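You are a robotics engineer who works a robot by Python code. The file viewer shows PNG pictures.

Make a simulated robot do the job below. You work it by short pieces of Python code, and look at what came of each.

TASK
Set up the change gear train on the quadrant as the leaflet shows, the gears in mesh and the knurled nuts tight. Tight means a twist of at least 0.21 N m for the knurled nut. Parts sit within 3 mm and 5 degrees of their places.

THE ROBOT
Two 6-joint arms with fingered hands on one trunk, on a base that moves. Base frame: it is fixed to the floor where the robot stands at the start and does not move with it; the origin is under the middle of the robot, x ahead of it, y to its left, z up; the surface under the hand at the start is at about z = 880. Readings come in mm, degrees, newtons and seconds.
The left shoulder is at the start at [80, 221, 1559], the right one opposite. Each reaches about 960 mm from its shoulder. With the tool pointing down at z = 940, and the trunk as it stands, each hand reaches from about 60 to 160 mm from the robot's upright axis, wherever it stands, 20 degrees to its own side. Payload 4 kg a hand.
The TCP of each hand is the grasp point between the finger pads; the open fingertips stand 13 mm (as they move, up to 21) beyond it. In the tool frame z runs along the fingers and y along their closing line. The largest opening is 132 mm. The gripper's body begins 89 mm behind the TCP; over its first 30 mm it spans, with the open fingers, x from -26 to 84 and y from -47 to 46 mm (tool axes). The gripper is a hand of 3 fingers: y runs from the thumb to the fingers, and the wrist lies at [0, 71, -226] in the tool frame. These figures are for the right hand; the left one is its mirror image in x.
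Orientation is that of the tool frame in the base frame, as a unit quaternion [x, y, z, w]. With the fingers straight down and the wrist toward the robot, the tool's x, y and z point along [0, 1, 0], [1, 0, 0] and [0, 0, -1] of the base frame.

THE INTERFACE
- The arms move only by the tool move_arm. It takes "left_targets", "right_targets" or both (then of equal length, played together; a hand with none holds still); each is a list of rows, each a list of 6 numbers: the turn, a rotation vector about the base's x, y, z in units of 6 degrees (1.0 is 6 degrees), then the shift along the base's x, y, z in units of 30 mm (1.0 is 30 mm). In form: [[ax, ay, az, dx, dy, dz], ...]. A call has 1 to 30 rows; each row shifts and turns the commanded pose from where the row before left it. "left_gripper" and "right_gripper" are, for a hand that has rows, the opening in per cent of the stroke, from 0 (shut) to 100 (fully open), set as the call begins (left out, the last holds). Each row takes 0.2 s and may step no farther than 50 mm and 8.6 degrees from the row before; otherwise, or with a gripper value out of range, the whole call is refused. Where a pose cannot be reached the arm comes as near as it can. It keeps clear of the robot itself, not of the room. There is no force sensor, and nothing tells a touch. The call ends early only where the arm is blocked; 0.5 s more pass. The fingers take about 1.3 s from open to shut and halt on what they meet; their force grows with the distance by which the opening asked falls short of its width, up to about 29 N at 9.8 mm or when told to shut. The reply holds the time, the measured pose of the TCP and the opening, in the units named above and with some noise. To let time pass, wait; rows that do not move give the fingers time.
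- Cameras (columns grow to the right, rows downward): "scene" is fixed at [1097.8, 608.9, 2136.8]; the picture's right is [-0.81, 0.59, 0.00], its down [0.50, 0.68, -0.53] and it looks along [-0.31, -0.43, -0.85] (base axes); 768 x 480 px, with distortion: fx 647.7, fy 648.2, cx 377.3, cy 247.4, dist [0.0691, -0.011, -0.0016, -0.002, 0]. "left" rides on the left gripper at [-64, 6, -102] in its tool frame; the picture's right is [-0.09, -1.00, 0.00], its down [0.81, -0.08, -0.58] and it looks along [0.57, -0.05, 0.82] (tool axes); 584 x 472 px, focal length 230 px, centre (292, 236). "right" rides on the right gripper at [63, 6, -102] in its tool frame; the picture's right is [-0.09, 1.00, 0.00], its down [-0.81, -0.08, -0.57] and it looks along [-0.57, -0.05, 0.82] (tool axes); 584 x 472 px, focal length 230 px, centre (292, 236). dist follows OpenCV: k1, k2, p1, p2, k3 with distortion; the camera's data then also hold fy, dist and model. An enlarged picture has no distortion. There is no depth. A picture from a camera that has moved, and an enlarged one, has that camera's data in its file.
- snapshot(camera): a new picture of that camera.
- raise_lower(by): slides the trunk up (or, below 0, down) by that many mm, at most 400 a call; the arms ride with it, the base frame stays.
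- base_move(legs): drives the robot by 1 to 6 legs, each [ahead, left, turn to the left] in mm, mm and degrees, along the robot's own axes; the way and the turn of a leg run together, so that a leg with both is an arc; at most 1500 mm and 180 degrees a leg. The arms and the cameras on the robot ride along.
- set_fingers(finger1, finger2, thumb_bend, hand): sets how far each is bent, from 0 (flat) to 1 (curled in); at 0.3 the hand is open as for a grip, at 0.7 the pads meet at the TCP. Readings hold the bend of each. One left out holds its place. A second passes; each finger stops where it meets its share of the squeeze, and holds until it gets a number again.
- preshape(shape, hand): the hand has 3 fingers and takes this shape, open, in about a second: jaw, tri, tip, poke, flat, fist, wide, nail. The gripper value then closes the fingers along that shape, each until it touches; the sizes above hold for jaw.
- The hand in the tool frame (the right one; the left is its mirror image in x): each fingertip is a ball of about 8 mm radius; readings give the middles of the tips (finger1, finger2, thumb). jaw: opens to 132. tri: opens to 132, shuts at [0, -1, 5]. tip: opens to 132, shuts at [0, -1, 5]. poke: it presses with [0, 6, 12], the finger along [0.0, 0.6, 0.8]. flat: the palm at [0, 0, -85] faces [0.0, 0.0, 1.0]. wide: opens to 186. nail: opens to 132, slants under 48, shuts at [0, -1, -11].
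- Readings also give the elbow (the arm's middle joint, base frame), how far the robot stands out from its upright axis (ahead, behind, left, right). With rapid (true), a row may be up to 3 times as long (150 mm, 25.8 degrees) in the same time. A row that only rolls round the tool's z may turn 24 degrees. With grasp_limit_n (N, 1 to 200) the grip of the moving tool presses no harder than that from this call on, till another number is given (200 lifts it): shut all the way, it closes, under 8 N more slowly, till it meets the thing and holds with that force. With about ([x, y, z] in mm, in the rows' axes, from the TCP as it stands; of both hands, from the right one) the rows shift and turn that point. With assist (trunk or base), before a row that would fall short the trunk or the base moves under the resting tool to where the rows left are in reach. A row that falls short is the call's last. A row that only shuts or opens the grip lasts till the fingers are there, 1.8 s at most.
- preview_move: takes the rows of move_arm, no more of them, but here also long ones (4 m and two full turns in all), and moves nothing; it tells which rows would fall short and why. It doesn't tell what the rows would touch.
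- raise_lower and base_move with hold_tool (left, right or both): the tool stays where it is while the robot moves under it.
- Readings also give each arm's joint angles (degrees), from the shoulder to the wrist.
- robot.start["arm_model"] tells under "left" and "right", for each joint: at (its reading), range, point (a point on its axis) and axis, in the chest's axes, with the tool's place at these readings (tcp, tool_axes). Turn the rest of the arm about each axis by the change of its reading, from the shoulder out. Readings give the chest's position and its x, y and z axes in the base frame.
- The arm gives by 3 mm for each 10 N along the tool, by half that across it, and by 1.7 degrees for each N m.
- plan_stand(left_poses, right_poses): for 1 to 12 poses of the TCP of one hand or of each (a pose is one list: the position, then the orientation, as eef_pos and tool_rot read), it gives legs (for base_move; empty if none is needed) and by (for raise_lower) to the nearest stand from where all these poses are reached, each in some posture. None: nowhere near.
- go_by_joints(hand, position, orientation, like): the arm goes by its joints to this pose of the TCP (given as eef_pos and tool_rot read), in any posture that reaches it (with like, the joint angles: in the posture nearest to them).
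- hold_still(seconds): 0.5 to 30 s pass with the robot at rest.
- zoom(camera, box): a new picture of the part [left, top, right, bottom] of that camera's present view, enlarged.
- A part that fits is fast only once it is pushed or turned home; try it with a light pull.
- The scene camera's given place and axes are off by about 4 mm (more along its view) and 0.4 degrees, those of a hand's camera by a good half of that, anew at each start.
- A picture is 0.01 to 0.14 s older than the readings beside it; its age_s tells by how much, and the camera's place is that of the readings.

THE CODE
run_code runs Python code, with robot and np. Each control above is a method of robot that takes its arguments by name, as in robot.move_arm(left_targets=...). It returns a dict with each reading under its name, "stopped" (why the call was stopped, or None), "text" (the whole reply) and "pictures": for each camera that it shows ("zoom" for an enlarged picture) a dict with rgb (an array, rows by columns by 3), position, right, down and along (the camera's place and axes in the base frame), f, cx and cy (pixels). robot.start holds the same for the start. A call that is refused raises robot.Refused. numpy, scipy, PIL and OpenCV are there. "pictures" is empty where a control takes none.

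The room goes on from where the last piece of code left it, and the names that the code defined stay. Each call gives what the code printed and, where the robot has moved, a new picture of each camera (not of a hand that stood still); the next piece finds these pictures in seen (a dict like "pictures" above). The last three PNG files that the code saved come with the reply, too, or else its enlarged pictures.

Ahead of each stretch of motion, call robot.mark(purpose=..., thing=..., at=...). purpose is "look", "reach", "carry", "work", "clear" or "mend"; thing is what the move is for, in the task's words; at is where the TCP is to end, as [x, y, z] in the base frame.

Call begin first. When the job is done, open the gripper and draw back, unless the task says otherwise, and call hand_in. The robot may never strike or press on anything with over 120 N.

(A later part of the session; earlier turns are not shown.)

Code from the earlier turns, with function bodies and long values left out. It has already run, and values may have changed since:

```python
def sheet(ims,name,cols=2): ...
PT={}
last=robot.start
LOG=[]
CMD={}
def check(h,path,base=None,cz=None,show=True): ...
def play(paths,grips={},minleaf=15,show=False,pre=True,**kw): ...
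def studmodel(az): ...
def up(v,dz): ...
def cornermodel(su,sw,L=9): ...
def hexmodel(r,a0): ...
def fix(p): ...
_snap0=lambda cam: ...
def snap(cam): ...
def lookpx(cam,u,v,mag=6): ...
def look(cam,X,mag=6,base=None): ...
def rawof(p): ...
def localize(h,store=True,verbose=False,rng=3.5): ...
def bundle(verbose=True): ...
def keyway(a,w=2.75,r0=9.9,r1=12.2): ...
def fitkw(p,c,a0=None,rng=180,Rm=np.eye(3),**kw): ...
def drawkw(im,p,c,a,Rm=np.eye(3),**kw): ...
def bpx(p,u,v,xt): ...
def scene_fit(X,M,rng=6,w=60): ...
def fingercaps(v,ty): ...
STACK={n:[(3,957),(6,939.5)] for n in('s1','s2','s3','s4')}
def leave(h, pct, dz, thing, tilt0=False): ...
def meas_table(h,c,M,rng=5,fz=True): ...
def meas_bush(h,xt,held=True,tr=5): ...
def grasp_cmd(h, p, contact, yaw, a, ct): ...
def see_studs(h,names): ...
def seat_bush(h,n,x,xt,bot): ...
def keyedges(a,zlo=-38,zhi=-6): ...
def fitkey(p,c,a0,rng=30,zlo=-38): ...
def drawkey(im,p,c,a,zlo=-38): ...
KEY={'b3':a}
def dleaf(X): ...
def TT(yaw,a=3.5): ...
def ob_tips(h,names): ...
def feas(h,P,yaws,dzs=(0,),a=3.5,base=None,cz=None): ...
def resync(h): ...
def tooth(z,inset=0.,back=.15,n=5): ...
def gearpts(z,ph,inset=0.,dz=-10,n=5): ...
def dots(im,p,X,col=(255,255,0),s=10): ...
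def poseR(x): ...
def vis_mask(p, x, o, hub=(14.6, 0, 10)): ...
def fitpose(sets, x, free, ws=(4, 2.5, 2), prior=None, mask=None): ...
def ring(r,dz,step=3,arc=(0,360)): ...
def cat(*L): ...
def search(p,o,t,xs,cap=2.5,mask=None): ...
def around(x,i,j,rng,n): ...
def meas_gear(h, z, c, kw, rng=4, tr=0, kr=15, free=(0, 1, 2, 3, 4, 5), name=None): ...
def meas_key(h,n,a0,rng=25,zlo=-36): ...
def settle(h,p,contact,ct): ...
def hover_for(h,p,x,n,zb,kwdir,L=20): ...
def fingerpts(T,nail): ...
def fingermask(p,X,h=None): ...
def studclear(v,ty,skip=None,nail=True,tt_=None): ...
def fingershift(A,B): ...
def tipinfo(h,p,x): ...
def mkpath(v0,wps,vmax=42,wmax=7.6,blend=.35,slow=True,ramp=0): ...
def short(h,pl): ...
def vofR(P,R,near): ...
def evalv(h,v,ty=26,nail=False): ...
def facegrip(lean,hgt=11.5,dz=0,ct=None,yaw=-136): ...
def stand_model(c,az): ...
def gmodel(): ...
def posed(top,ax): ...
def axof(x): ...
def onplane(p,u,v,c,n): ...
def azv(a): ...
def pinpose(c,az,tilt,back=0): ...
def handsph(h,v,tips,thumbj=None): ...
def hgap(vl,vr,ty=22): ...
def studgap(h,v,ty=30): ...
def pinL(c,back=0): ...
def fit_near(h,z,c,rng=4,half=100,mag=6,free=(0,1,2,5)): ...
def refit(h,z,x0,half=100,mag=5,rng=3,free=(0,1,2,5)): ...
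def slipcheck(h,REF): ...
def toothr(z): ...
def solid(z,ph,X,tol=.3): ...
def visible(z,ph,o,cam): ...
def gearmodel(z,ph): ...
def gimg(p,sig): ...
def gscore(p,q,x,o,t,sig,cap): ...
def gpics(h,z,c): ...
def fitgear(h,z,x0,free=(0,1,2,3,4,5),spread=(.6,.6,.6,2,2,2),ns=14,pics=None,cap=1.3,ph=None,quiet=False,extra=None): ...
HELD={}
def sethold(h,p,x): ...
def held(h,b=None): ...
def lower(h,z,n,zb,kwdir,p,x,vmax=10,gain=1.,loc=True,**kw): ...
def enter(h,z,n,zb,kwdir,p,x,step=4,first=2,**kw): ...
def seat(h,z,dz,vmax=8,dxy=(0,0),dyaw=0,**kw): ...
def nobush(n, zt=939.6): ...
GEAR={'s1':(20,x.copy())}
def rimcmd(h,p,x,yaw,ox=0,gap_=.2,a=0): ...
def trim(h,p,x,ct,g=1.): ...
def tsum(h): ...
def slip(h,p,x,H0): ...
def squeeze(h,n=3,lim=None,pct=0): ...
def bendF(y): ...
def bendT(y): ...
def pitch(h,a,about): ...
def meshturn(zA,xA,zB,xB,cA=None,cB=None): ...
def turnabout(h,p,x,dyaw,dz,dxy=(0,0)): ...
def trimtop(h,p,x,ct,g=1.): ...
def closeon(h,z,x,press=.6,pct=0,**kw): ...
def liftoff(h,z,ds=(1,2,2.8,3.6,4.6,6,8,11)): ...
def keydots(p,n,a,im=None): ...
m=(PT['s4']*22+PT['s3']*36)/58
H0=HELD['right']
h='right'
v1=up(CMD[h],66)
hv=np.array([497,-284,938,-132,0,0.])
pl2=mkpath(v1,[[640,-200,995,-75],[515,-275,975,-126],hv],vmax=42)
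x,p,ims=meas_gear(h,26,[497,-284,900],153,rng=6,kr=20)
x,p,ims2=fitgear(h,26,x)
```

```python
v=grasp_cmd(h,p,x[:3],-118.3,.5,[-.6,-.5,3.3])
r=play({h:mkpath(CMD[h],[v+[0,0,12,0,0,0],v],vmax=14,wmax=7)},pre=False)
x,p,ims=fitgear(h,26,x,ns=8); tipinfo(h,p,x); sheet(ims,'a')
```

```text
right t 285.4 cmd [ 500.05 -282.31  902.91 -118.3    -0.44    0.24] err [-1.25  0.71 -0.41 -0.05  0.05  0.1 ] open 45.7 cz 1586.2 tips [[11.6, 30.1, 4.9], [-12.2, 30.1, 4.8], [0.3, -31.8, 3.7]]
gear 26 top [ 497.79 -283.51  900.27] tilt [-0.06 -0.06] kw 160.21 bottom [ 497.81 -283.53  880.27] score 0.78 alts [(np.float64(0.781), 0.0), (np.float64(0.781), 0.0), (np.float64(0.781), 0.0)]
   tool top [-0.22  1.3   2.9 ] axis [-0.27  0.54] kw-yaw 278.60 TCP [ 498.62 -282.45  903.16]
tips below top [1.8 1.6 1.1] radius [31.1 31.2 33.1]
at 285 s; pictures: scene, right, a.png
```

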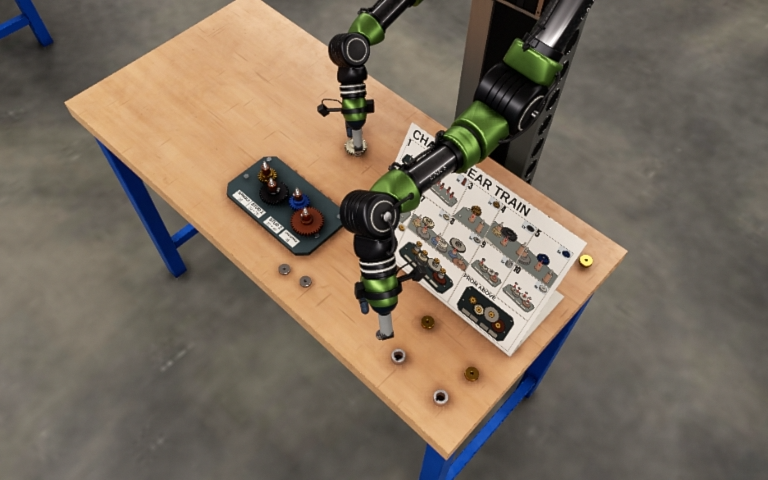

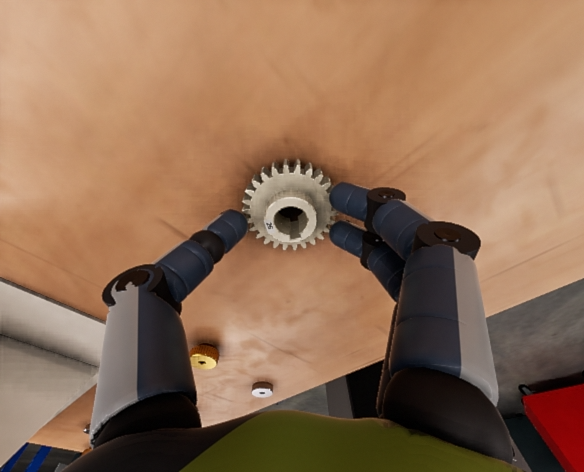

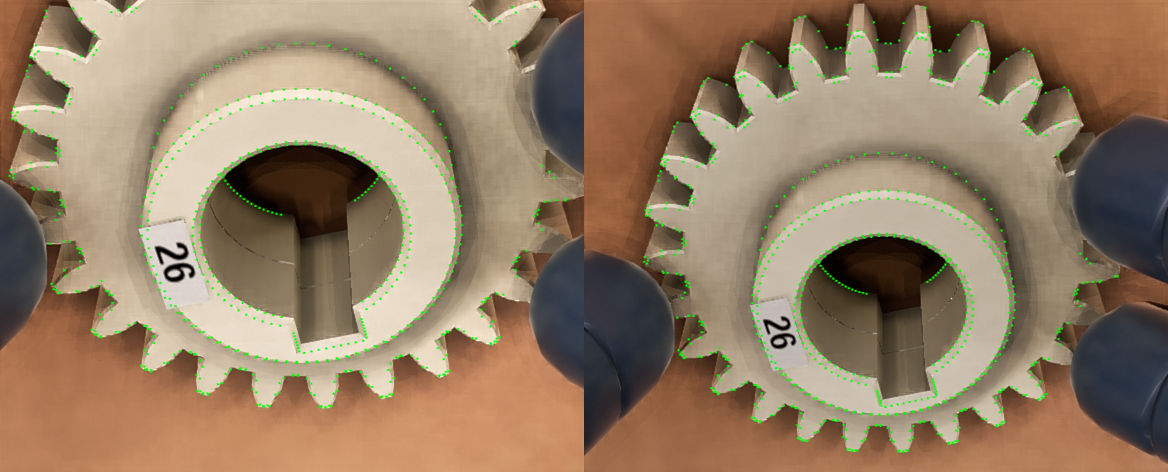

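```python
r=trimtop(h,p,x,[-.6,-.2,2.4],g=1.)
x,p,ims=fitgear(h,26,x,ns=8); tipinfo(h,p,x); sheet(ims,'a')
```

```text
trim [-0.38 -1.51 -0.49]
right t 286.2 cmd [ 499.67 -283.82  902.42 -118.3    -0.44    0.24] err [-0.97  0.42  0.48 -0.05  0.16  0.07] open 45.7 cz 1586.2 tips [[11.6, 30.1, 4.9], [-12.2, 30.1, 4.8], [0.3, -31.8, 3.7]]
gear 26 top [ 496.53 -283.46  899.7 ] tilt [-0.   -0.17] kw 159.96 bottom [ 496.58 -283.46  879.7 ] score 0.78 alts [(np.float64(0.782), 0.0), (np.float64(0.782), 0.0), (np.float64(0.782), 0.0)]
   tool top [-1.22 -0.52  2.11] axis [-0.29  0.45] kw-yaw 278.36 TCP [ 497.36 -284.49  901.82]
tips below top [2.6 2.4 1.8] radius [33.2 32.6 31.3]
at 286 s; pictures: scene, a.png
```

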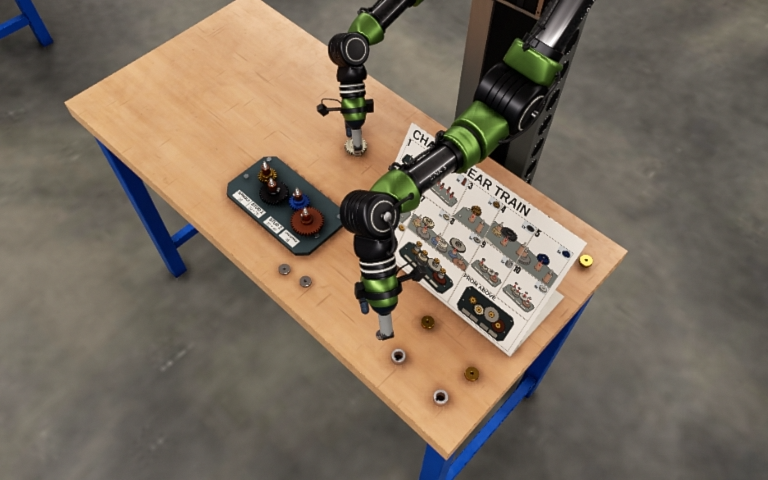

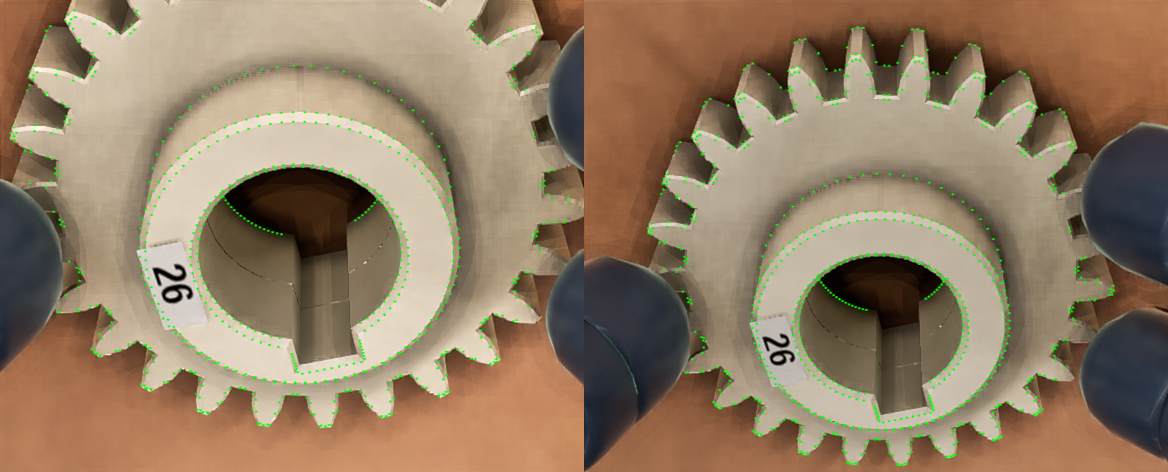

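```python
x,p,ims=closeon(h,26,x,press=.6); sheet(ims,'a')
```

```text
right t 287.6 cmd [ 499.67 -283.82  901.82 -118.3    -0.44    0.24] err [-1.37 -0.08  1.48  0.06 -0.17  0.15] open 33.8 cz 1586.9 tips [[11.9, 27.3, 6.8], [-11.9, 26.0, 5.9], [0.1, -26.2, 4.0]]
sum 52.8
gear 26 top [ 497.36 -283.72  899.83] tilt [ 0.13 -0.1 ] kw 159.85 bottom [ 497.4  -283.67  879.83] score 0.77 alts [(np.float64(0.77), 0.0), (np.float64(0.77), 0.0), (np.float64(0.77), 0.0)]
   tool top [-1.08 -0.24  3.07] axis [-0.17  0.79] kw-yaw 278.21 TCP [ 498.22 -284.42  902.9 ]
tips below top [3.4 2.4 1.3] radius [30.5 28.4 26. ]
at 288 s; pictures: scene, right, a.png
```

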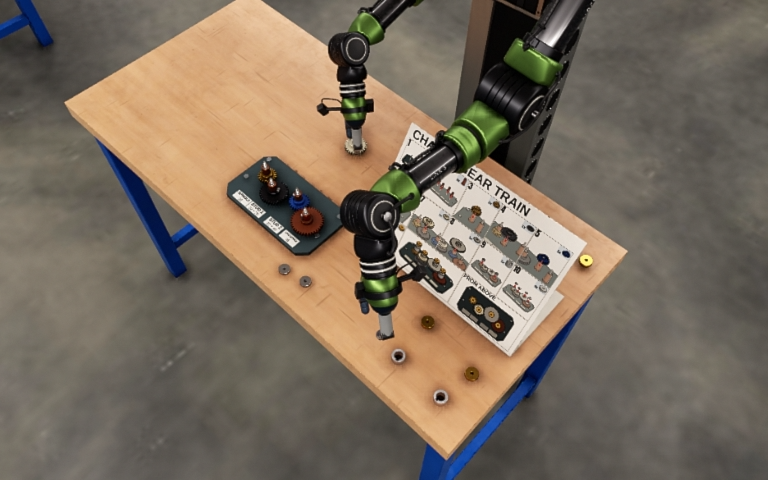

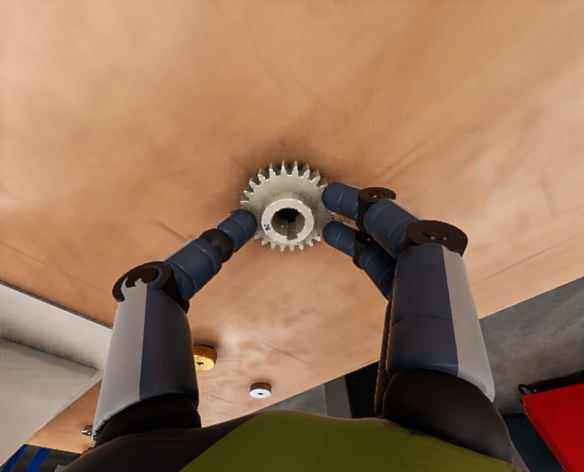

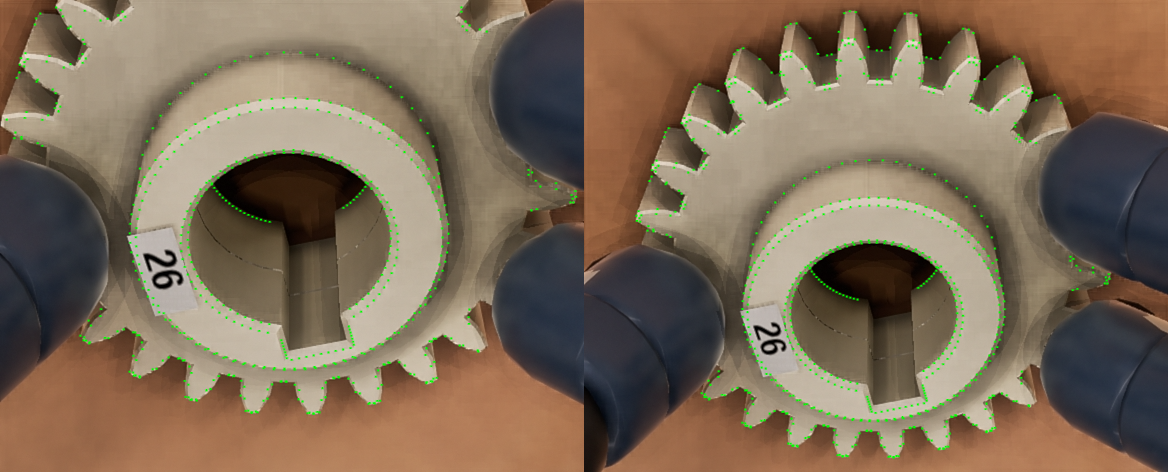

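```python
print(type(LOG), len(LOG))
prev=None
for r_ in LOG[-75:]:
    try:
        t=r_['right_fingertips']; s=(r_['right_opening'],str(t))
        if s!=prev: print(r_['time_s'],r_['right_opening'],t,np.round(r_['right_eef_pos'],1), r_.get('right_finger bends',''))
        prev=s
    except Exception as e: print(e); break
print([k for k in last if k.startswith('right')])
```

```text
<class 'list'> 147
177.4 22.1 [[11.6, 18.6, 4.2], [-12.4, 17.7, 5.6], [-0.7, -18.5, 4.3]] [ 613.4 -327.3  915.6] 
180.4 22.2 [[11.6, 18.6, 4.2], [-12.4, 17.7, 5.6], [-0.7, -18.5, 4.3]] [ 638.2 -325.8  945.9] 
182.4 22.3 [[11.6, 18.6, 4.2], [-12.4, 17.7, 5.6], [-0.7, -18.5, 4.3]] [ 731.4 -319.5  987.5] 
183.4 21.9 [[11.6, 18.6, 4.2], [-12.4, 17.7, 5.6], [-0.7, -18.5, 4.3]] [ 729.4 -317.1  965.4] 
184.6 21.5 [[11.6, 18.6, 4.2], [-12.4, 17.7, 5.6], [-0.7, -18.5, 4.3]] [ 729.1 -317.6  951.8] 
186.1 21.5 [[11.8, 17.0, 3.6], [-12.4, 17.7, 5.6], [-0.7, -18.5, 4.3]] [ 728.8 -318.2  922.3] 
190.3 35.5 [[11.7, 24.8, 5.5], [-12.2, 26.0, 4.9], [-0.2, -27.3, 4.1]] [ 376.1 -231.9  931.9] 
192.2 79.0 [[11.7, 47.4, 5.4], [-11.9, 47.5, 5.7], [0.3, -48.9, 4.2]] [ 374.1 -229.8  896.1] 
192.7 78.5 [[12.0, 46.9, 5.5], [-11.9, 47.5, 5.7], [0.3, -48.9, 4.2]] [ 374.6 -234.1  893.6] 
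193.4 77.9 [[12.0, 46.9, 5.5], [-12.0, 47.9, 5.2], [0.3, -48.9, 4.2]] [ 374.5 -234.2  893.2] 
194.3 65.1 [[11.7, 40.1, 5.3], [-12.3, 40.3, 4.8], [-0.4, -40.0, 4.3]] [ 374.3 -234.3  893.2] 
194.8 62.4 [[11.7, 40.1, 5.3], [-11.8, 38.1, 4.6], [-1.0, -40.5, 4.4]] [ 374.4 -234.5  893.5] 
195.9 49.0 [[11.7, 34.7, 5.3], [-12.2, 30.1, 4.1], [0.1, -30.0, 1.1]] [ 374.4 -234.5  904.5] 
199.4 73.1 [[11.7, 44.1, 4.7], [-11.5, 45.5, 4.3], [-0.2, -45.9, 3.7]] [ 379.2 -230.4  896.1] 
200.2 73.0 [[11.7, 44.1, 4.7], [-11.5, 45.5, 4.3], [-0.2, -45.9, 3.7]] [ 379.8 -230.5  894. ] 
201.1 61.4 [[12.5, 38.9, 5.1], [-12.4, 38.8, 4.8], [-0.1, -38.6, 3.8]] [ 379.9 -230.5  894. ] 
201.6 58.3 [[11.7, 37.1, 4.9], [-11.9, 37.7, 5.2], [0.1, -37.2, 3.5]] [ 380.1 -230.2  894.5] 
204.2 51.5 [[12.1, 32.1, 5.1], [-11.7, 33.8, 5.0], [0.4, -32.3, 3.0]] [ 381.7 -229.9  899.6] 
205.9 72.5 [[11.3, 44.1, 4.9], [-12.0, 44.3, 4.7], [0.6, -46.3, 4.5]] [ 378.9 -233.3  893.7] 
206.3 71.1 [[11.3, 44.1, 4.9], [-12.0, 44.3, 4.7], [0.1, -45.1, 4.4]] [ 378.9 -233.3  893.6] 
207.7 86.1 [[11.3, 44.1, 4.9], [-12.0, 44.3, 4.7], [-0.3, -57.7, 5.5]] [ 379.1 -232.9  893.4] 
208.8 91.0 [[11.3, 44.1, 4.9], [-12.0, 44.3, 4.7], [0.1, -62.5, 2.7]] [ 383.7 -241.8  895.3] 
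210.3 77.1 [[12.2, 31.1, 5.1], [-11.6, 31.2, 4.8], [0.5, -60.2, 3.8]] [ 385.6 -242.4  894.8] 
211.1 77.2 [[12.2, 31.1, 5.1], [-11.6, 31.2, 4.8], [-1.3, -60.5, 5.5]] [ 385.3 -242.5  894.6] 
212.0 63.0 [[11.8, 21.0, 8.7], [-12.0, 21.7, 7.3], [-0.6, -55.9, 4.3]] [ 383.8 -241.   896.2] 
212.7 62.9 [[11.8, 21.0, 8.7], [-12.2, 21.1, 8.2], [0.4, -55.8, 3.1]] [ 384.  -241.2  896.2] 
213.7 61.8 [[11.8, 21.0, 8.7], [-12.2, 22.4, 9.3], [0.0, -55.5, 2.8]] [ 384.1 -240.6  897.2] 
216.0 47.6 [[11.8, 13.0, 7.1], [-12.5, 17.6, 11.9], [-0.3, -47.7, 3.2]] [ 382.6 -239.8  905.4] 
217.5 85.1 [[12.1, 44.6, 4.9], [-11.9, 45.5, 6.0], [0.1, -56.8, 3.8]] [ 370.9 -223.8  907.3] 
220.0 32.7 [[12.1, 24.3, 4.8], [-12.5, 24.8, 4.9], [0.1, -26.2, 4.6]] [ 371.9 -225.4  904.7] 
221.5 20.4 [[12.3, 15.2, 3.7], [-12.1, 16.1, 5.0], [0.0, -11.9, -0.3]] [ 373.2 -225.2  906.9] 
222.1 19.8 [[12.3, 15.2, 3.7], [-12.1, 16.1, 5.0], [-0.3, -11.2, 1.1]] [ 373.2 -225.3  907. ] 
223.4 53.5 [[12.5, 33.0, 5.4], [-11.9, 35.4, 4.9], [-0.1, -36.2, 3.8]] [ 371.8 -226.3  901.7] 
224.7 46.5 [[12.3, 32.3, 4.6], [-12.0, 32.4, 5.2], [0.1, -32.4, 3.7]] [ 372.8 -227.2  902.4] 
225.2 46.8 [[12.3, 32.3, 4.6], [-12.0, 32.4, 5.2], [0.1, -32.4, 3.7]] [ 372.8 -227.2  902.3] 
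226.2 46.9 [[12.3, 32.3, 4.6], [-12.6, 32.1, 6.3], [0.1, -32.4, 3.7]] [ 372.6 -227.4  902.5] 
228.2 46.5 [[11.9, 33.1, 6.0], [-12.6, 32.1, 6.3], [0.1, -32.4, 3.7]] [ 372.2 -226.6  910.1] 
240.9 46.8 [[11.9, 33.1, 6.0], [-12.6, 32.1, 6.3], [0.1, -32.4, 3.7]] [ 744.1 -268.6  921.8] 
243.5 55.7 [[12.1, 36.2, 5.4], [-12.0, 35.7, 5.5], [0.0, -36.7, 4.0]] [ 614.3 -410.8  989. ] 
262.1 62.8 [[12.7, 38.8, 5.5], [-11.4, 38.3, 5.0], [0.3, -41.0, 4.4]] [ 528.8 -163.4  937.5] 
264.9 63.4 [[12.7, 38.8, 5.5], [-11.4, 38.3, 5.0], [0.2, -40.8, 3.3]] [ 528.3 -163.   901.2] 
266.4 54.5 [[12.2, 36.0, 4.7], [-12.7, 35.4, 4.7], [0.1, -34.1, 4.0]] [ 530.  -162.3  902. ] 
281.0 61.2 [[12.2, 39.0, 5.4], [-11.7, 40.0, 5.0], [0.3, -40.2, 3.7]] [ 724.6 -156.6  983.1] 
284.1 45.7 [[11.6, 30.1, 4.9], [-12.2, 30.1, 4.8], [0.3, -31.8, 3.7]] [ 494.1 -285.1  938.2] 
287.6 33.8 [[11.9, 27.3, 6.8], [-11.9, 26.0, 5.9], [0.1, -26.2, 4.0]] [ 498.3 -283.9  903.3] 
['right_eef_pos', 'right_tool_rot', 'right_opening', 'right_shape', 'right_bend', 'right_fingertips', 'right_joint angles', 'right_elbow', "right joints allow a turn about the tool's z of"]
at 288 s; pictures: none, as the robot has not moved
```

```python
robot.mark(purpose='carry',thing='26-tooth gear',at=[float(PT['s2'][0]),float(PT['s2'][1]),941.])
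x,p,ims=liftoff(h,26,(1,2,3,4,5.5,8,12)); sheet(ims,'a')
```

```text
right t 289.5 cmd [ 499.67 -283.82  913.82 -118.3    -0.44    0.24] err [-1.57  0.22 -0.32  0.06  0.05  0.1 ] open 33.8 cz 1586.7 tips [[11.9, 27.3, 6.8], [-11.9, 26.0, 5.9], [0.1, -26.2, 4.0]]
gear 26 top [ 495.49 -282.61  909.66] tilt [ 0.35 -0.25] kw 159.89 bottom [ 495.58 -282.49  889.66] score 0.77 alts [(np.float64(0.766), 0.0), (np.float64(0.766), 0.0), (np.float64(0.766), 0.0)]
   tool top [-1.05 -0.2   3.05] axis [-0.27  0.85] kw-yaw 278.21 TCP [ 496.34 -283.27  912.71]
tips below top [3.4 2.4 1.3] radius [30.4 28.4 26. ]
slip [ 0.03  0.04 -0.02] [ 0.06  0.11 -0.  ] sum 52.8 33.8
at 289 s; pictures: scene, right, a.png
```

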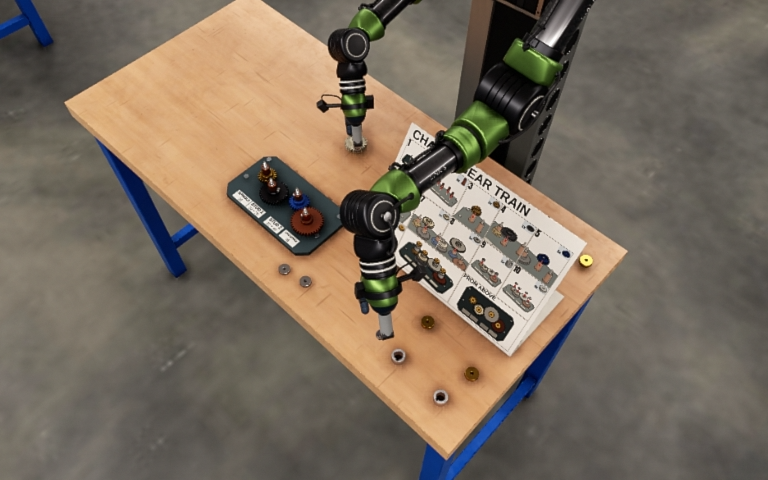

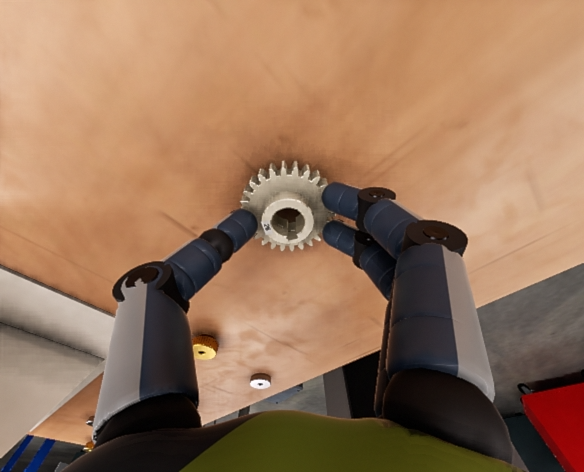

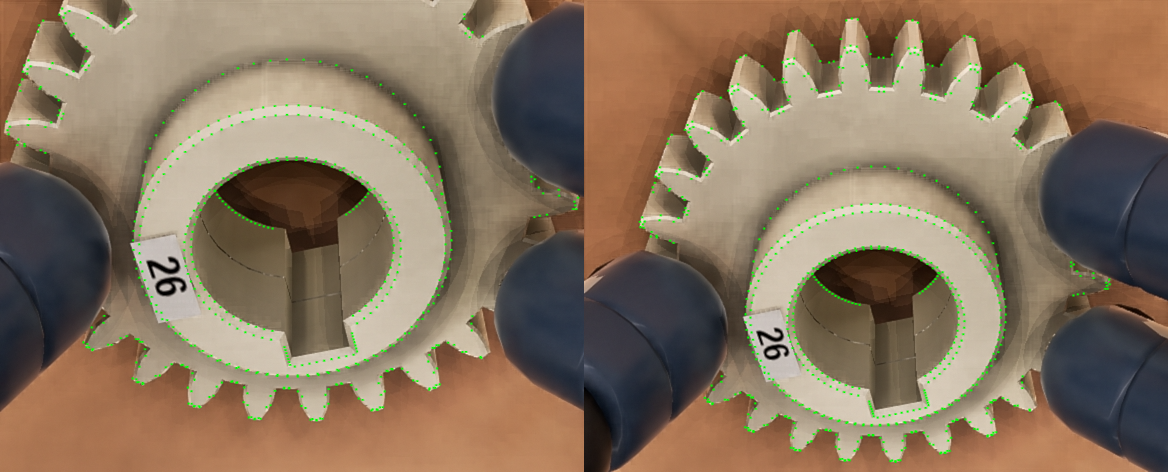

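```python
sethold(h,p,x); H0=HELD[h]
v=hover_for(h,p,x,'s2',965,KEY['s2']-7)
pl=mkpath(CMD[h],[[560,-280,975,-104,*v[4:]*.5],[670,-273,992,-76,*v[4:]],v],vmax=27,wmax=6.5,ramp=2); short(h,pl); print(v)
r=play({h:pl})
localize(h); x,p,ims=fitgear(h,26,held(h),ns=8); slip(h,p,x,H0)
bot=x[:3]+poseR(x)@[0,0,-20]; print(bot-PT['s2'])
sheet(ims,'a')
```

```text
13 rows; min margin 9 min leaf 141 gap 317
[ 748.16 -269.13  989.16  -61.86   -0.84   -0.39]
right t 292.6 cmd [ 748.16 -269.13  989.16  -61.86   -0.84   -0.39] err [-0.86  0.03  0.14 -0.01 -0.13  0.03] open 33.8 cz 1586.7 tips [[11.9, 27.3, 6.8], [-11.9, 26.0, 5.9], [0.1, -26.2, 4.0]]
localize right n 11 dv [ 0.82 -1.9  -0.74  0.03  0.02  0.07] px {'l0a': 0.4, 'l1a': 0.2, 'l1b': 0.4, 'l2a': 0.2, 'l2b': 0.1, 'l2c': 0.2, 'l2d': 0.2, 'l4c': 0.2, 'l4d': 0.8, 'l4a': 0.0, 'bolt4': 0.8}
gear 26 top [ 746.32 -269.72  986.43] tilt [-0.08 -0.34] kw -143.78 bottom [ 746.44 -269.75  966.43] score 0.76 alts [(np.float64(0.765), 0.0), (np.float64(0.765), 0.0), (np.float64(0.765), 0.0)]
   tool top [-1.06 -0.21  3.24] axis [-0.38  0.79] kw-yaw -81.81 TCP [ 747.34 -269.35  989.67]
slip [-0.02 -0.01  0.2 ] [-0.06  0.11  0.03] sum 52.8 33.8
[ 2.62 -0.81  9.26]
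at 293 s; pictures: scene, right, a.png
```

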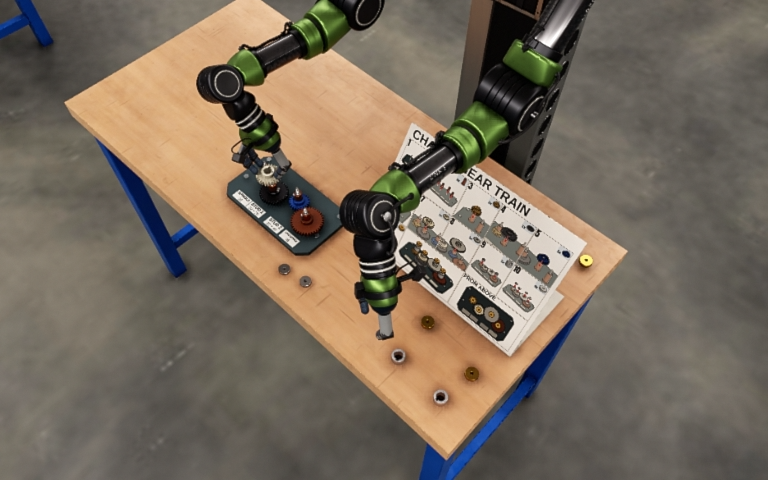

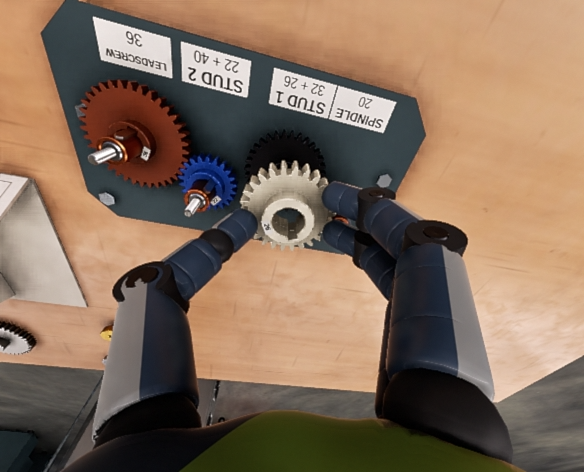

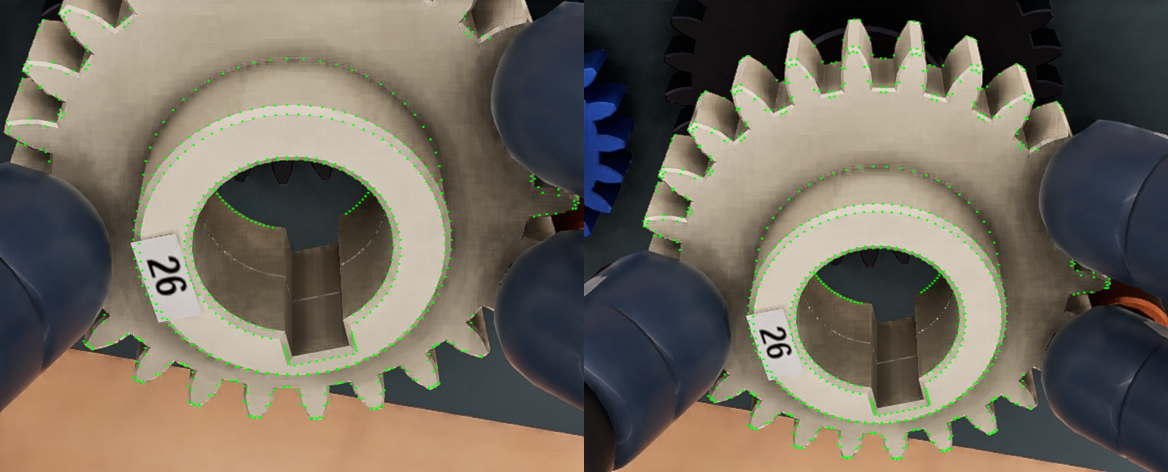

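```python
sethold(h,p,x)
for n in ('s3','s4'):
    z_,x_=GEAR[n]; y_,_,_=fitgear(h,z_,np.r_[PT[n][:2],918.5,0,0,x_[5]],free=(0,1,2,5),ns=5,extra=nobush(n)); print(n,y_[5]-x_[5])
x,p,ims=lower(h,26,'s2',942,KEY['s2'],p,x,vmax=9,extra=nobush('s2')); slip(h,p,x,H0)
sheet(ims,'a')
```

```text
gear 22 top [ 711.02 -211.29  918.94] tilt [0. 0.] kw -29.35 bottom [ 711.02 -211.29  898.94] score 0.82 alts [(np.float64(0.82), 0.0), (np.float64(0.82), 0.0), (np.float64(0.82), 0.0)]
   tool top [ -4.63 -69.56  69.52] axis [-0.11  1.02] kw-yaw 32.62 TCP [ 747.34 -269.35  989.67]
s3 -0.20537750103491703
gear 36 top [ 725.97 -154.92  918.45] tilt [0. 0.] kw -11.65 bottom [ 725.97 -154.92  898.45] score 0.82 alts [(np.float64(0.825), 0.0), (np.float64(0.825), 0.0), (np.float64(0.823), 0.0)]
   tool top [  35.06 -112.3    69.16] axis [-0.11  1.02] kw-yaw 50.32 TCP [ 747.34 -269.35  989.67]
s4 0.14292633417528045
right t 293.8 cmd [ 745.63 -268.23  964.73  -54.74   -0.75   -0.14] err [-1.53  0.53 -0.23 -0.09  0.02  0.15] open 33.8 cz 1586.7 tips [[11.9, 27.3, 6.8], [-11.9, 26.0, 5.9], [0.1, -26.2, 4.0]]
localize right n 8 dv [-0.02 -0.18  0.16  0.01 -0.06  0.04] px {'l0a': 0.3, 'l1a': 0.1, 'l1b': 0.2, 'l2a': 0.2, 'l2b': 0.1, 'l2c': 0.1, 'l4c': 0.2, 'l4a': 0.2}
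gear 26 top [ 743.41 -268.37  962.61] tilt [0.14 0.45] kw -136.68 bottom [ 743.26 -268.32  942.61] score 0.77 alts [(np.float64(0.766), 0.0), (np.float64(0.766), 0.0), (np.float64(0.766), 0.0)]
   tool top [-1.06 -0.18  3.23] axis [-0.26  0.9 ] kw-yaw -81.80 TCP [ 744.39 -267.87  965.83]
offset bottom [-0.57  0.62] top [-0.41  0.57] z 942.6
slip [-0.01  0.02  0.18] [ 0.05 -0.01  0.  ] sum 52.8 33.8
at 294 s; pictures: scene, right, a.png
```

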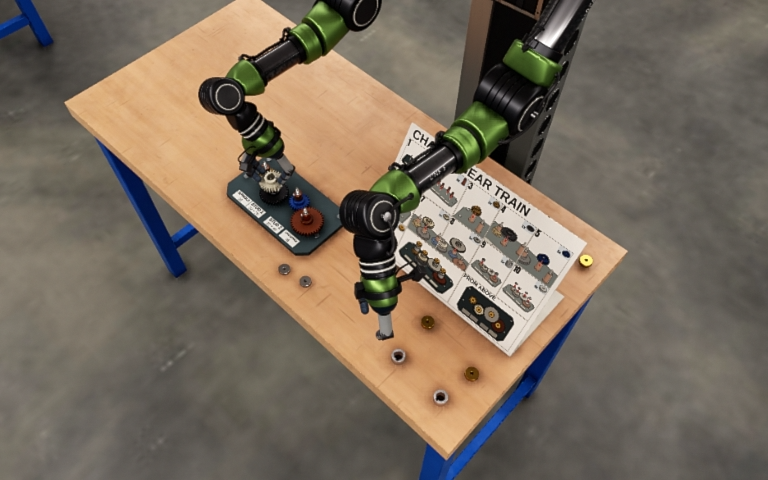

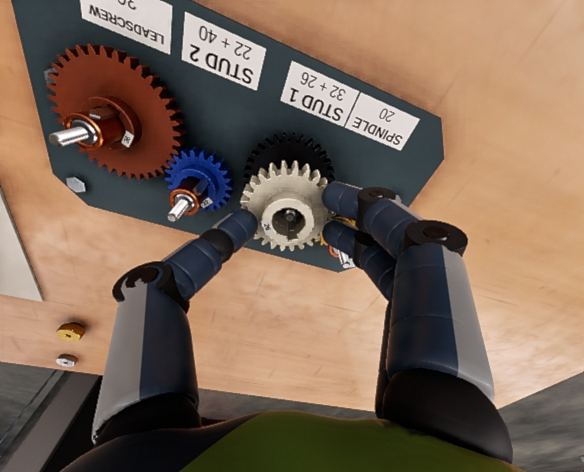

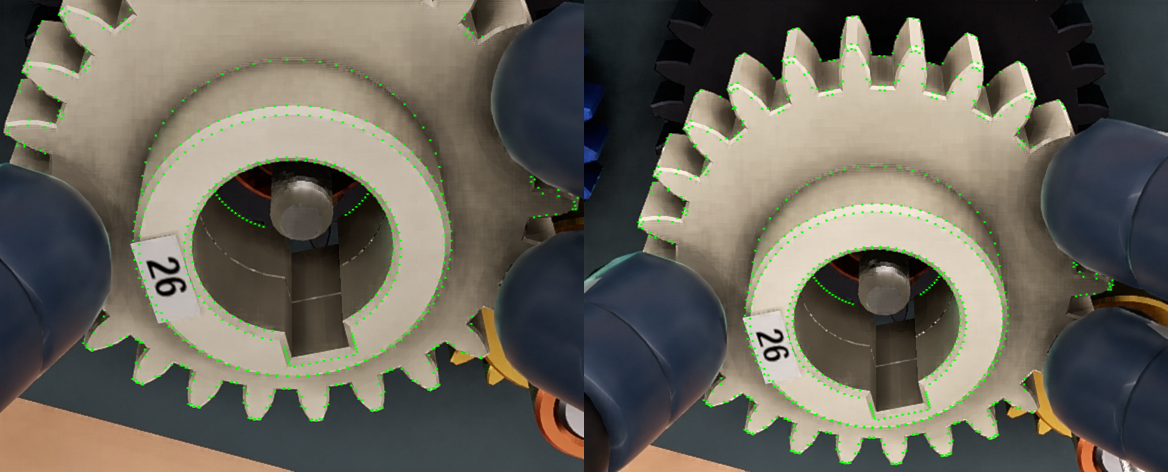

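```python
sethold(h,p,x); H0=HELD[h]
x,p,ims=enter(h,26,'s2',932,KEY['s2'],p,x,step=3.5,first=1.8,extra=nobush('s2')); slip(h,p,x,H0)
sheet(ims,'a')
```

```text
right t 295.0 cmd [ 746.01 -268.79  954.12  -54.73   -0.88   -0.59] err [-1.51  0.69  0.88 -0.1  -0.17  0.14] open 33.8 cz 1586.7 tips [[12.1, 26.1, 6.3], [-11.9, 26.0, 5.9], [0.1, -26.2, 4.0]]
localize right n 7 dv [ 1.25  0.39 -2.17  0.01 -0.02  0.  ] px {'l0a': 0.4, 'l1a': 0.3, 'l1b': 0.2, 'l2a': 0.5, 'l2b': 0.4, 'l2c': 0.4, 'l4c': 0.4}
gear 26 top [ 743.86 -269.    952.06] tilt [-0.29  0.18] kw -136.66 bottom [ 743.8  -269.1   932.06] score 0.79 alts [(np.float64(0.791), 0.0), (np.float64(0.791), 0.0), (np.float64(0.791), 0.1)]
   tool top [-1.08 -0.2   3.32] axis [-0.16  0.95] kw-yaw -81.79 TCP [ 744.85 -268.47  955.37]
offset bottom [-0.02 -0.15] top [ 0.04 -0.05] z 932.1
slip [-0.03 -0.02  0.09] [ 0.06 -0.1  -0.  ] sum 52.2 33.8
at 295 s; pictures: scene, right, a.png
```

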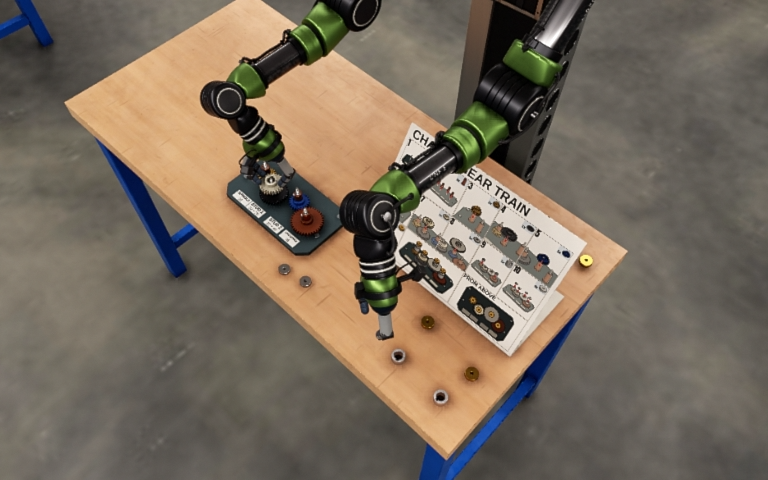

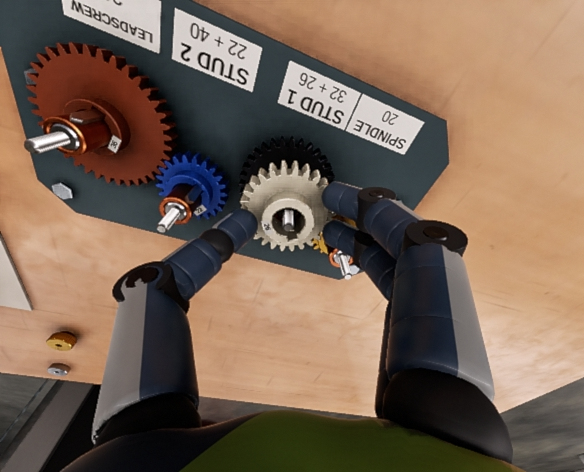

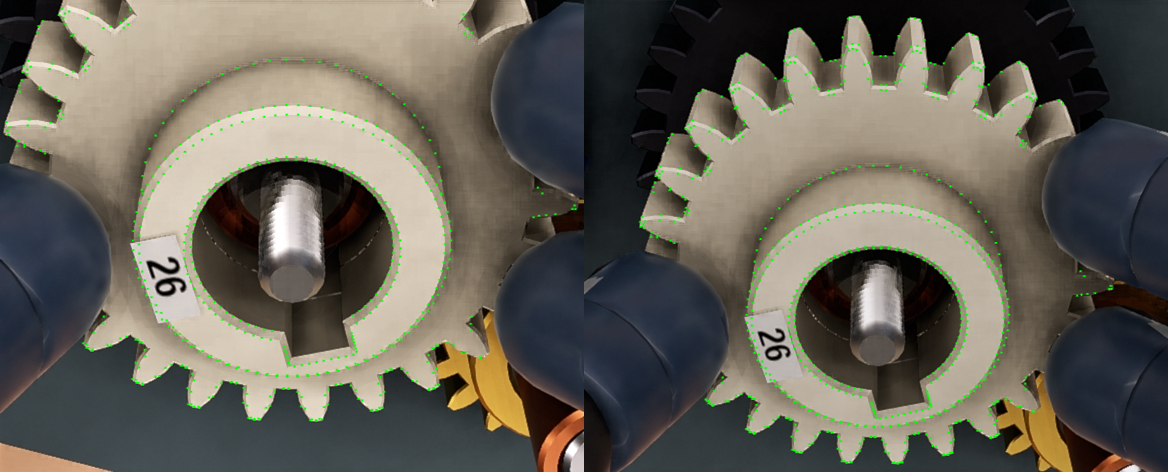

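```python
sethold(h,p,x)
x,p,ims=seat(h,26,-14.3,vmax=5,extra=nobush('s2')); slip(h,p,x,H0)
sheet(ims,'a')
```

```text
right t 296.2 cmd [ 746.01 -268.79  939.82  -54.73   -0.88   -0.59] err [-2.31 -0.91  0.88 -0.1  -0.06  0.17] open 33.9 cz 1585.7 tips [[12.1, 26.1, 6.3], [-11.9, 26.0, 5.9], [0.1, -26.2, 4.0]]
localize right n 7 dv [ 0.42  0.17  0.56 -0.    0.01 -0.03] px {'l0a': 0.4, 'l1a': 0.2, 'l1b': 0.1, 'l2a': 0.3, 'l2b': 0.3, 'l2c': 0.2, 'l4c': 0.2}
gear 26 top [ 743.83 -269.46  938.49] tilt [-0.09  0.09] kw -136.68 bottom [ 743.8  -269.49  918.49] score 0.82 alts [(np.float64(0.821), 0.0), (np.float64(0.82), 0.0), (np.float64(0.82), 0.0)]
   tool top [-1.05 -0.27  3.18] axis [-0.23  0.98] kw-yaw -81.81 TCP [ 744.83 -269.02  941.67]
slip [ 0.   -0.1  -0.05] [ 0.08 -0.03  0.02] sum 52.2 33.9
at 296 s; pictures: scene, right, a.png
```

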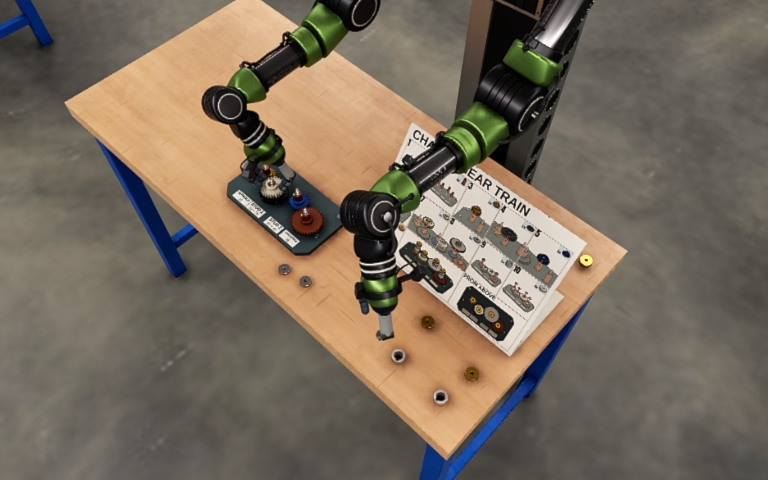

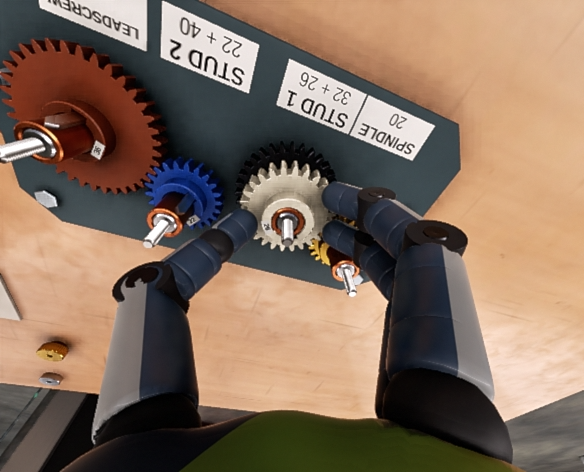

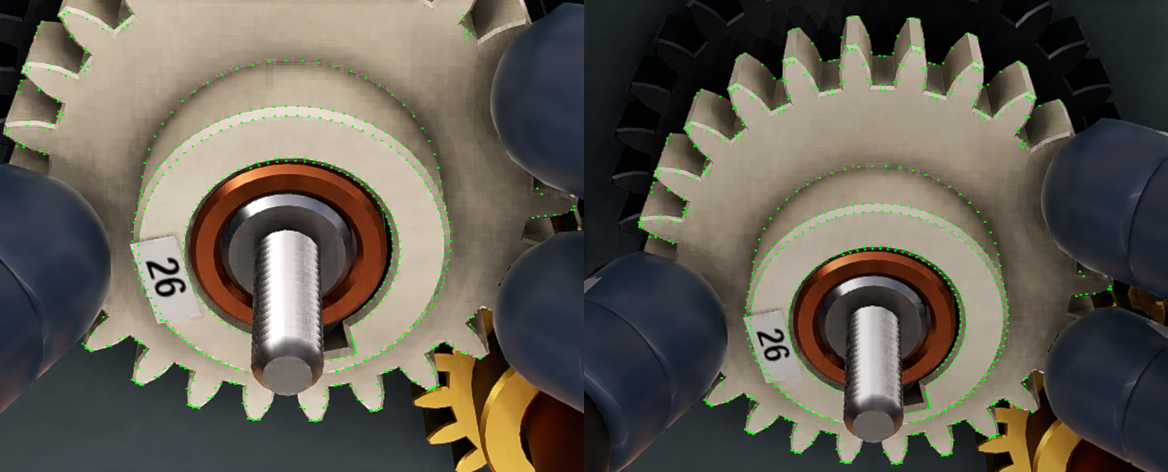

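```python
GEAR['s2u']=(26,x.copy()); STACK['s2']+=[(28,928.6),(14.5,938.6)]
feas('right',[328,35,902],[-10,0,8,16,26,37,50],dzs=(0,40),a=1)
feas('right',[*PT['s3'][:2],941],[-170,-158,-150,-140,-128],dzs=(0,45),a=1)
for yw in (-170,-160,-150,-140,-130,-120):
    v=np.r_[PT['s3'][:2],941,yw,0,0]
    print(yw,studclear(v,40,'s3',nail=False,tt_=38),studclear(v,45,'s3',nail=False,tt_=44))
v1=up(CMD[h],48); v1[4:]=0
hv=np.array([328,35,938,16,0,0.])
pl2=mkpath(v1,[[560,-270,995,-45],[375,-180,990,-15],[315,-30,975,8],hv],vmax=42)
check(h,pl2); short(h,pl2)
```

```text
z+0  -10:m28/l6 0:m22/l3 8:m18/l2 16:m14/l3 26:m10/l5 37:m6/l9 50:m2/l17
z+40  -10:m23/l14 0:m17/l11 8:m12/l10 16:m8/l11 26:m4/l13 37:m0/l17 50:m-4/l25
z+0  -170:m8/l137 -158:m-6/l148 -150:m5/l156 -140:m20/l160 -128:m35/l159
z+45  -170:m7/l146 -158:m-6/l156 -150:m4/l163 -140:m17/l170 -128:m32/l171
-170 {'s1': 79.1, 's2': 28.1, 's4': 23.1} {'s1': 81.0, 's2': 29.8, 's4': 24.0}
-160 {'s1': 72.2, 's2': 34.3, 's4': 20.3} {'s1': 73.3, 's2': 36.7, 's4': 20.6}
-150 {'s1': 65.5, 's2': 31.1, 's4': 18.8} {'s1': 65.8, 's2': 34.2, 's4': 18.8}
-140 {'s1': 59.2, 's2': 24.3, 's4': 13.2} {'s1': 58.6, 's2': 26.7, 's4': 12.7}
-130 {'s1': 52.5, 's2': 17.3, 's4': 5.9} {'s1': 51.8, 's2': 19.0, 's4': 4.5}
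-120 {'s1': 44.2, 's2': 10.4, 's4': -0.4} {'s1': 42.3, 's2': 11.3, 's4': -3.3}
[ 723. -269.  989.  -54.    0.    0.] ([10.0, 15.0, 79.0, 37.0, -112.0, 68.0], 'margin 3 leaf 190')
[ 682. -269.  990.  -51.    0.    0.] ([9.0, 8.0, 88.0, 37.0, -115.0, 68.0], 'margin 0 leaf 169')
[ 640. -269.  992.  -49.    0.    0.] ([8.0, 2.0, 95.0, 37.0, -117.0, 68.0], 'margin -2 leaf 153')
[ 598. -268.  993.  -47.    0.    0.] ([7.0, -4.0, 102.0, 37.0, -118.0, 67.0], 'margin -3 leaf 142')
[ 557. -262.  994.  -43.    0.    0.] ([4.0, -9.0, 107.0, 37.0, -119.0, 66.0], 'margin -4 leaf 129')
[ 518. -249.  994.  -38.    0.    0.] ([-0.0, -14.0, 111.0, 36.0, -119.0, 66.0], 'margin -4 leaf 103')
[ 480. -231.  993.  -32.    0.    0.] ([-7.0, -17.0, 114.0, 36.0, -118.0, 66.0], 'margin -3 leaf 71')
[ 443. -213.  992.  -26.    0.    0.] ([-16.0, -20.0, 116.0, 37.0, -116.0, 67.0], 'margin -1 leaf 44')
[ 406. -193.  991.  -20.    0.    0.] ([-25.0, -22.0, 118.0, 38.0, -113.0, 70.0], 'margin 2 leaf 42')
[ 376. -165.  988.  -13.    0.    0.] ([-36.0, -21.0, 116.0, 38.0, -110.0, 74.0], 'margin 5 leaf 62')
[ 355. -129.  985.   -7.    0.    0.] ([-45.0, -17.0, 113.0, 39.0, -109.0, 76.0], 'margin 6 leaf 43')
[339. -91. 981.  -1.   0.   0.] ([-52.0, -12.0, 108.0, 39.0, -108.0, 77.0], 'margin 7 leaf 38')
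[324. -52. 977.   5.   0.   0.] ([-57.0, -6.0, 102.0, 39.0, -108.0, 76.0], 'margin 7 leaf 41')
[319. -13. 965.  10.   0.   0.] ([-60.0, 0.0, 93.0, 38.0, -108.0, 73.0], 'margin 7 leaf 33')
[326.  23. 945.  14.   0.   0.] ([-61.0, 7.0, 82.0, 36.0, -107.0, 67.0], 'margin 8 leaf 12')
[328.  35. 938.  16.   0.   0.] ([-61.0, 9.0, 77.0, 36.0, -106.0, 64.0], 'margin 9 leaf 6')
16 rows; min margin -4 min leaf 6 gap -12
at 296 s; pictures: none, as the robot has not moved
```

```python
for hh in ('right','left'):
    print(hh); feas(hh,[328,35,902],list(range(-180,180,15)),dzs=(0,40),a=1)
feas('right',[*PT['s3'][:2],941],list(range(-180,180,15)),dzs=(0,45),a=1)
feas('left',[*PT['s3'][:2],941],list(range(-180,180,15)),dzs=(0,45),a=1)
print(last['left_elbow'],last['right_elbow'])
```

```text
right
z+0  -180:m28/l42 -165:m28/l41 -150:m29/l44 -135:m30/l49 -120:m31/l42 -105:m8/l32 -90:m0/l25 -75:m24/l23 -60:m43/l26 -45:m45/l31 -30:m40/l18 -15:m31/l9 0:m22/l3 15:m15/l3 30:m8/l6 45:m3/l14 60:m0/l25 75:m-1/l40 90:m-1/l56 105:m0/l69 120:m2/l68 135:m7/l61 150:m13/l52 165:m20/l45
z+40  -180:m23/l48 -165:m28/l48 -150:m29/l50 -135:m30/l56 -120:m28/l49 -105:m7/l38 -90:m0/l32 -75:m21/l30 -60:m40/l32 -45:m44/l38 -30:m35/l25 -15:m26/l16 0:m17/l11 15:m9/l10 30:m2/l14 45:m-3/l21 60:m-7/l33 75:m-9/l47 90:m-9/l63 105:m-7/l76 120:m-4/l75 135:m0/l67 150:m7/l58 165:m14/l52
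left
z+0  -180:m13/l42 -165:m25/l41 -150:m26/l44 -135:m29/l49 -120:m31/l57 -105:m25/l67 -90:m17/l69 -75:m10/l63 -60:m4/l46 -45:m0/l31 -30:m-2/l18 -15:m-4/l9 0:m-4/l3 15:m-2/l2 30:m0/l6 45:m4/l14 60:m9/l25 75:m16/l28 90:m24/l24 105:m31/l24 120:m29/l29 135:m27/l37 150:m25/l50 165:m17/l45
z+40  -180:m10/l48 -165:m22/l48 -150:m24/l50 -135:m27/l56 -120:m29/l63 -105:m20/l73 -90:m12/l75 -75:m5/l70 -60:m0/l53 -45:m-5/l38 -30:m-8/l25 -15:m-10/l16 0:m-10/l11 15:m-9/l10 30:m-6/l14 45:m-1/l21 60:m4/l33 75:m11/l35 90:m19/l30 105:m29/l31 120:m27/l35 135:m24/l44 150:m22/l57 165:m14/l52
z+0  -180:m22/l129 -165:m1/l142 -150:m5/l156 -135:m26/l160 -120:m44/l156 -105:m43/l146 -90:m34/l137 -75:m25/l130 -60:m17/l126 -45:m9/l125 -30:m3/l129 -15:m-1/l136 0:m-4/l142 15:m-5/l129 30:m-5/l119 45:m-3/l114 60:m0/l116 75:m4/l124 90:m11/l123 105:m18/l114 120:m27/l108 135:m36/l108 150:m45/l110 165:m41/l118
z+45  -180:m20/l137 -165:m0/l150 -150:m4/l163 -135:m23/l172 -120:m40/l168 -105:m37/l162 -90:m28/l152 -75:m19/l145 -60:m11/l140 -45:m3/l138 -30:m-3/l140 -15:m-8/l146 0:m-12/l154 15:m-14/l147 30:m-13/l136 45:m-11/l130 60:m-7/l130 75:m-2/l133 90:m4/l130 105:m12/l124 120:m21/l118 135:m30/l117 150:m39/l121 165:m37/l127
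z+0  -180:m33/l33 -165:m44/l41 -150:m37/l54 -135:m26/l76 -120:-- -105:-- -90:-- -75:-- -60:-- -45:-- -30:-- -15:-- 0:-- 15:-- 30:-- 45:-- 60:-- 75:m12/l94 90:m32/l51 105:m41/l34 120:m43/l26 135:m22/l23 150:m-1/l25 165:m10/l28
z+45  -180:m29/l44 -165:m47/l50 -150:m46/l59 -135:m39/l70 -120:m32/l87 -105:m20/l118 -90:-- -75:-- -60:-- -45:-- -30:-- -15:-- 0:-- 15:-- 30:-- 45:-- 60:m29/l89 75:m35/l66 90:m43/l51 105:m50/l42 120:m38/l37 135:m19/l35 150:m-2/l37 165:m8/l40
[409.5, 81.8, 1290.6] [448.1, -359.6, 1241.6]
at 296 s; pictures: none, as the robot has not moved
```

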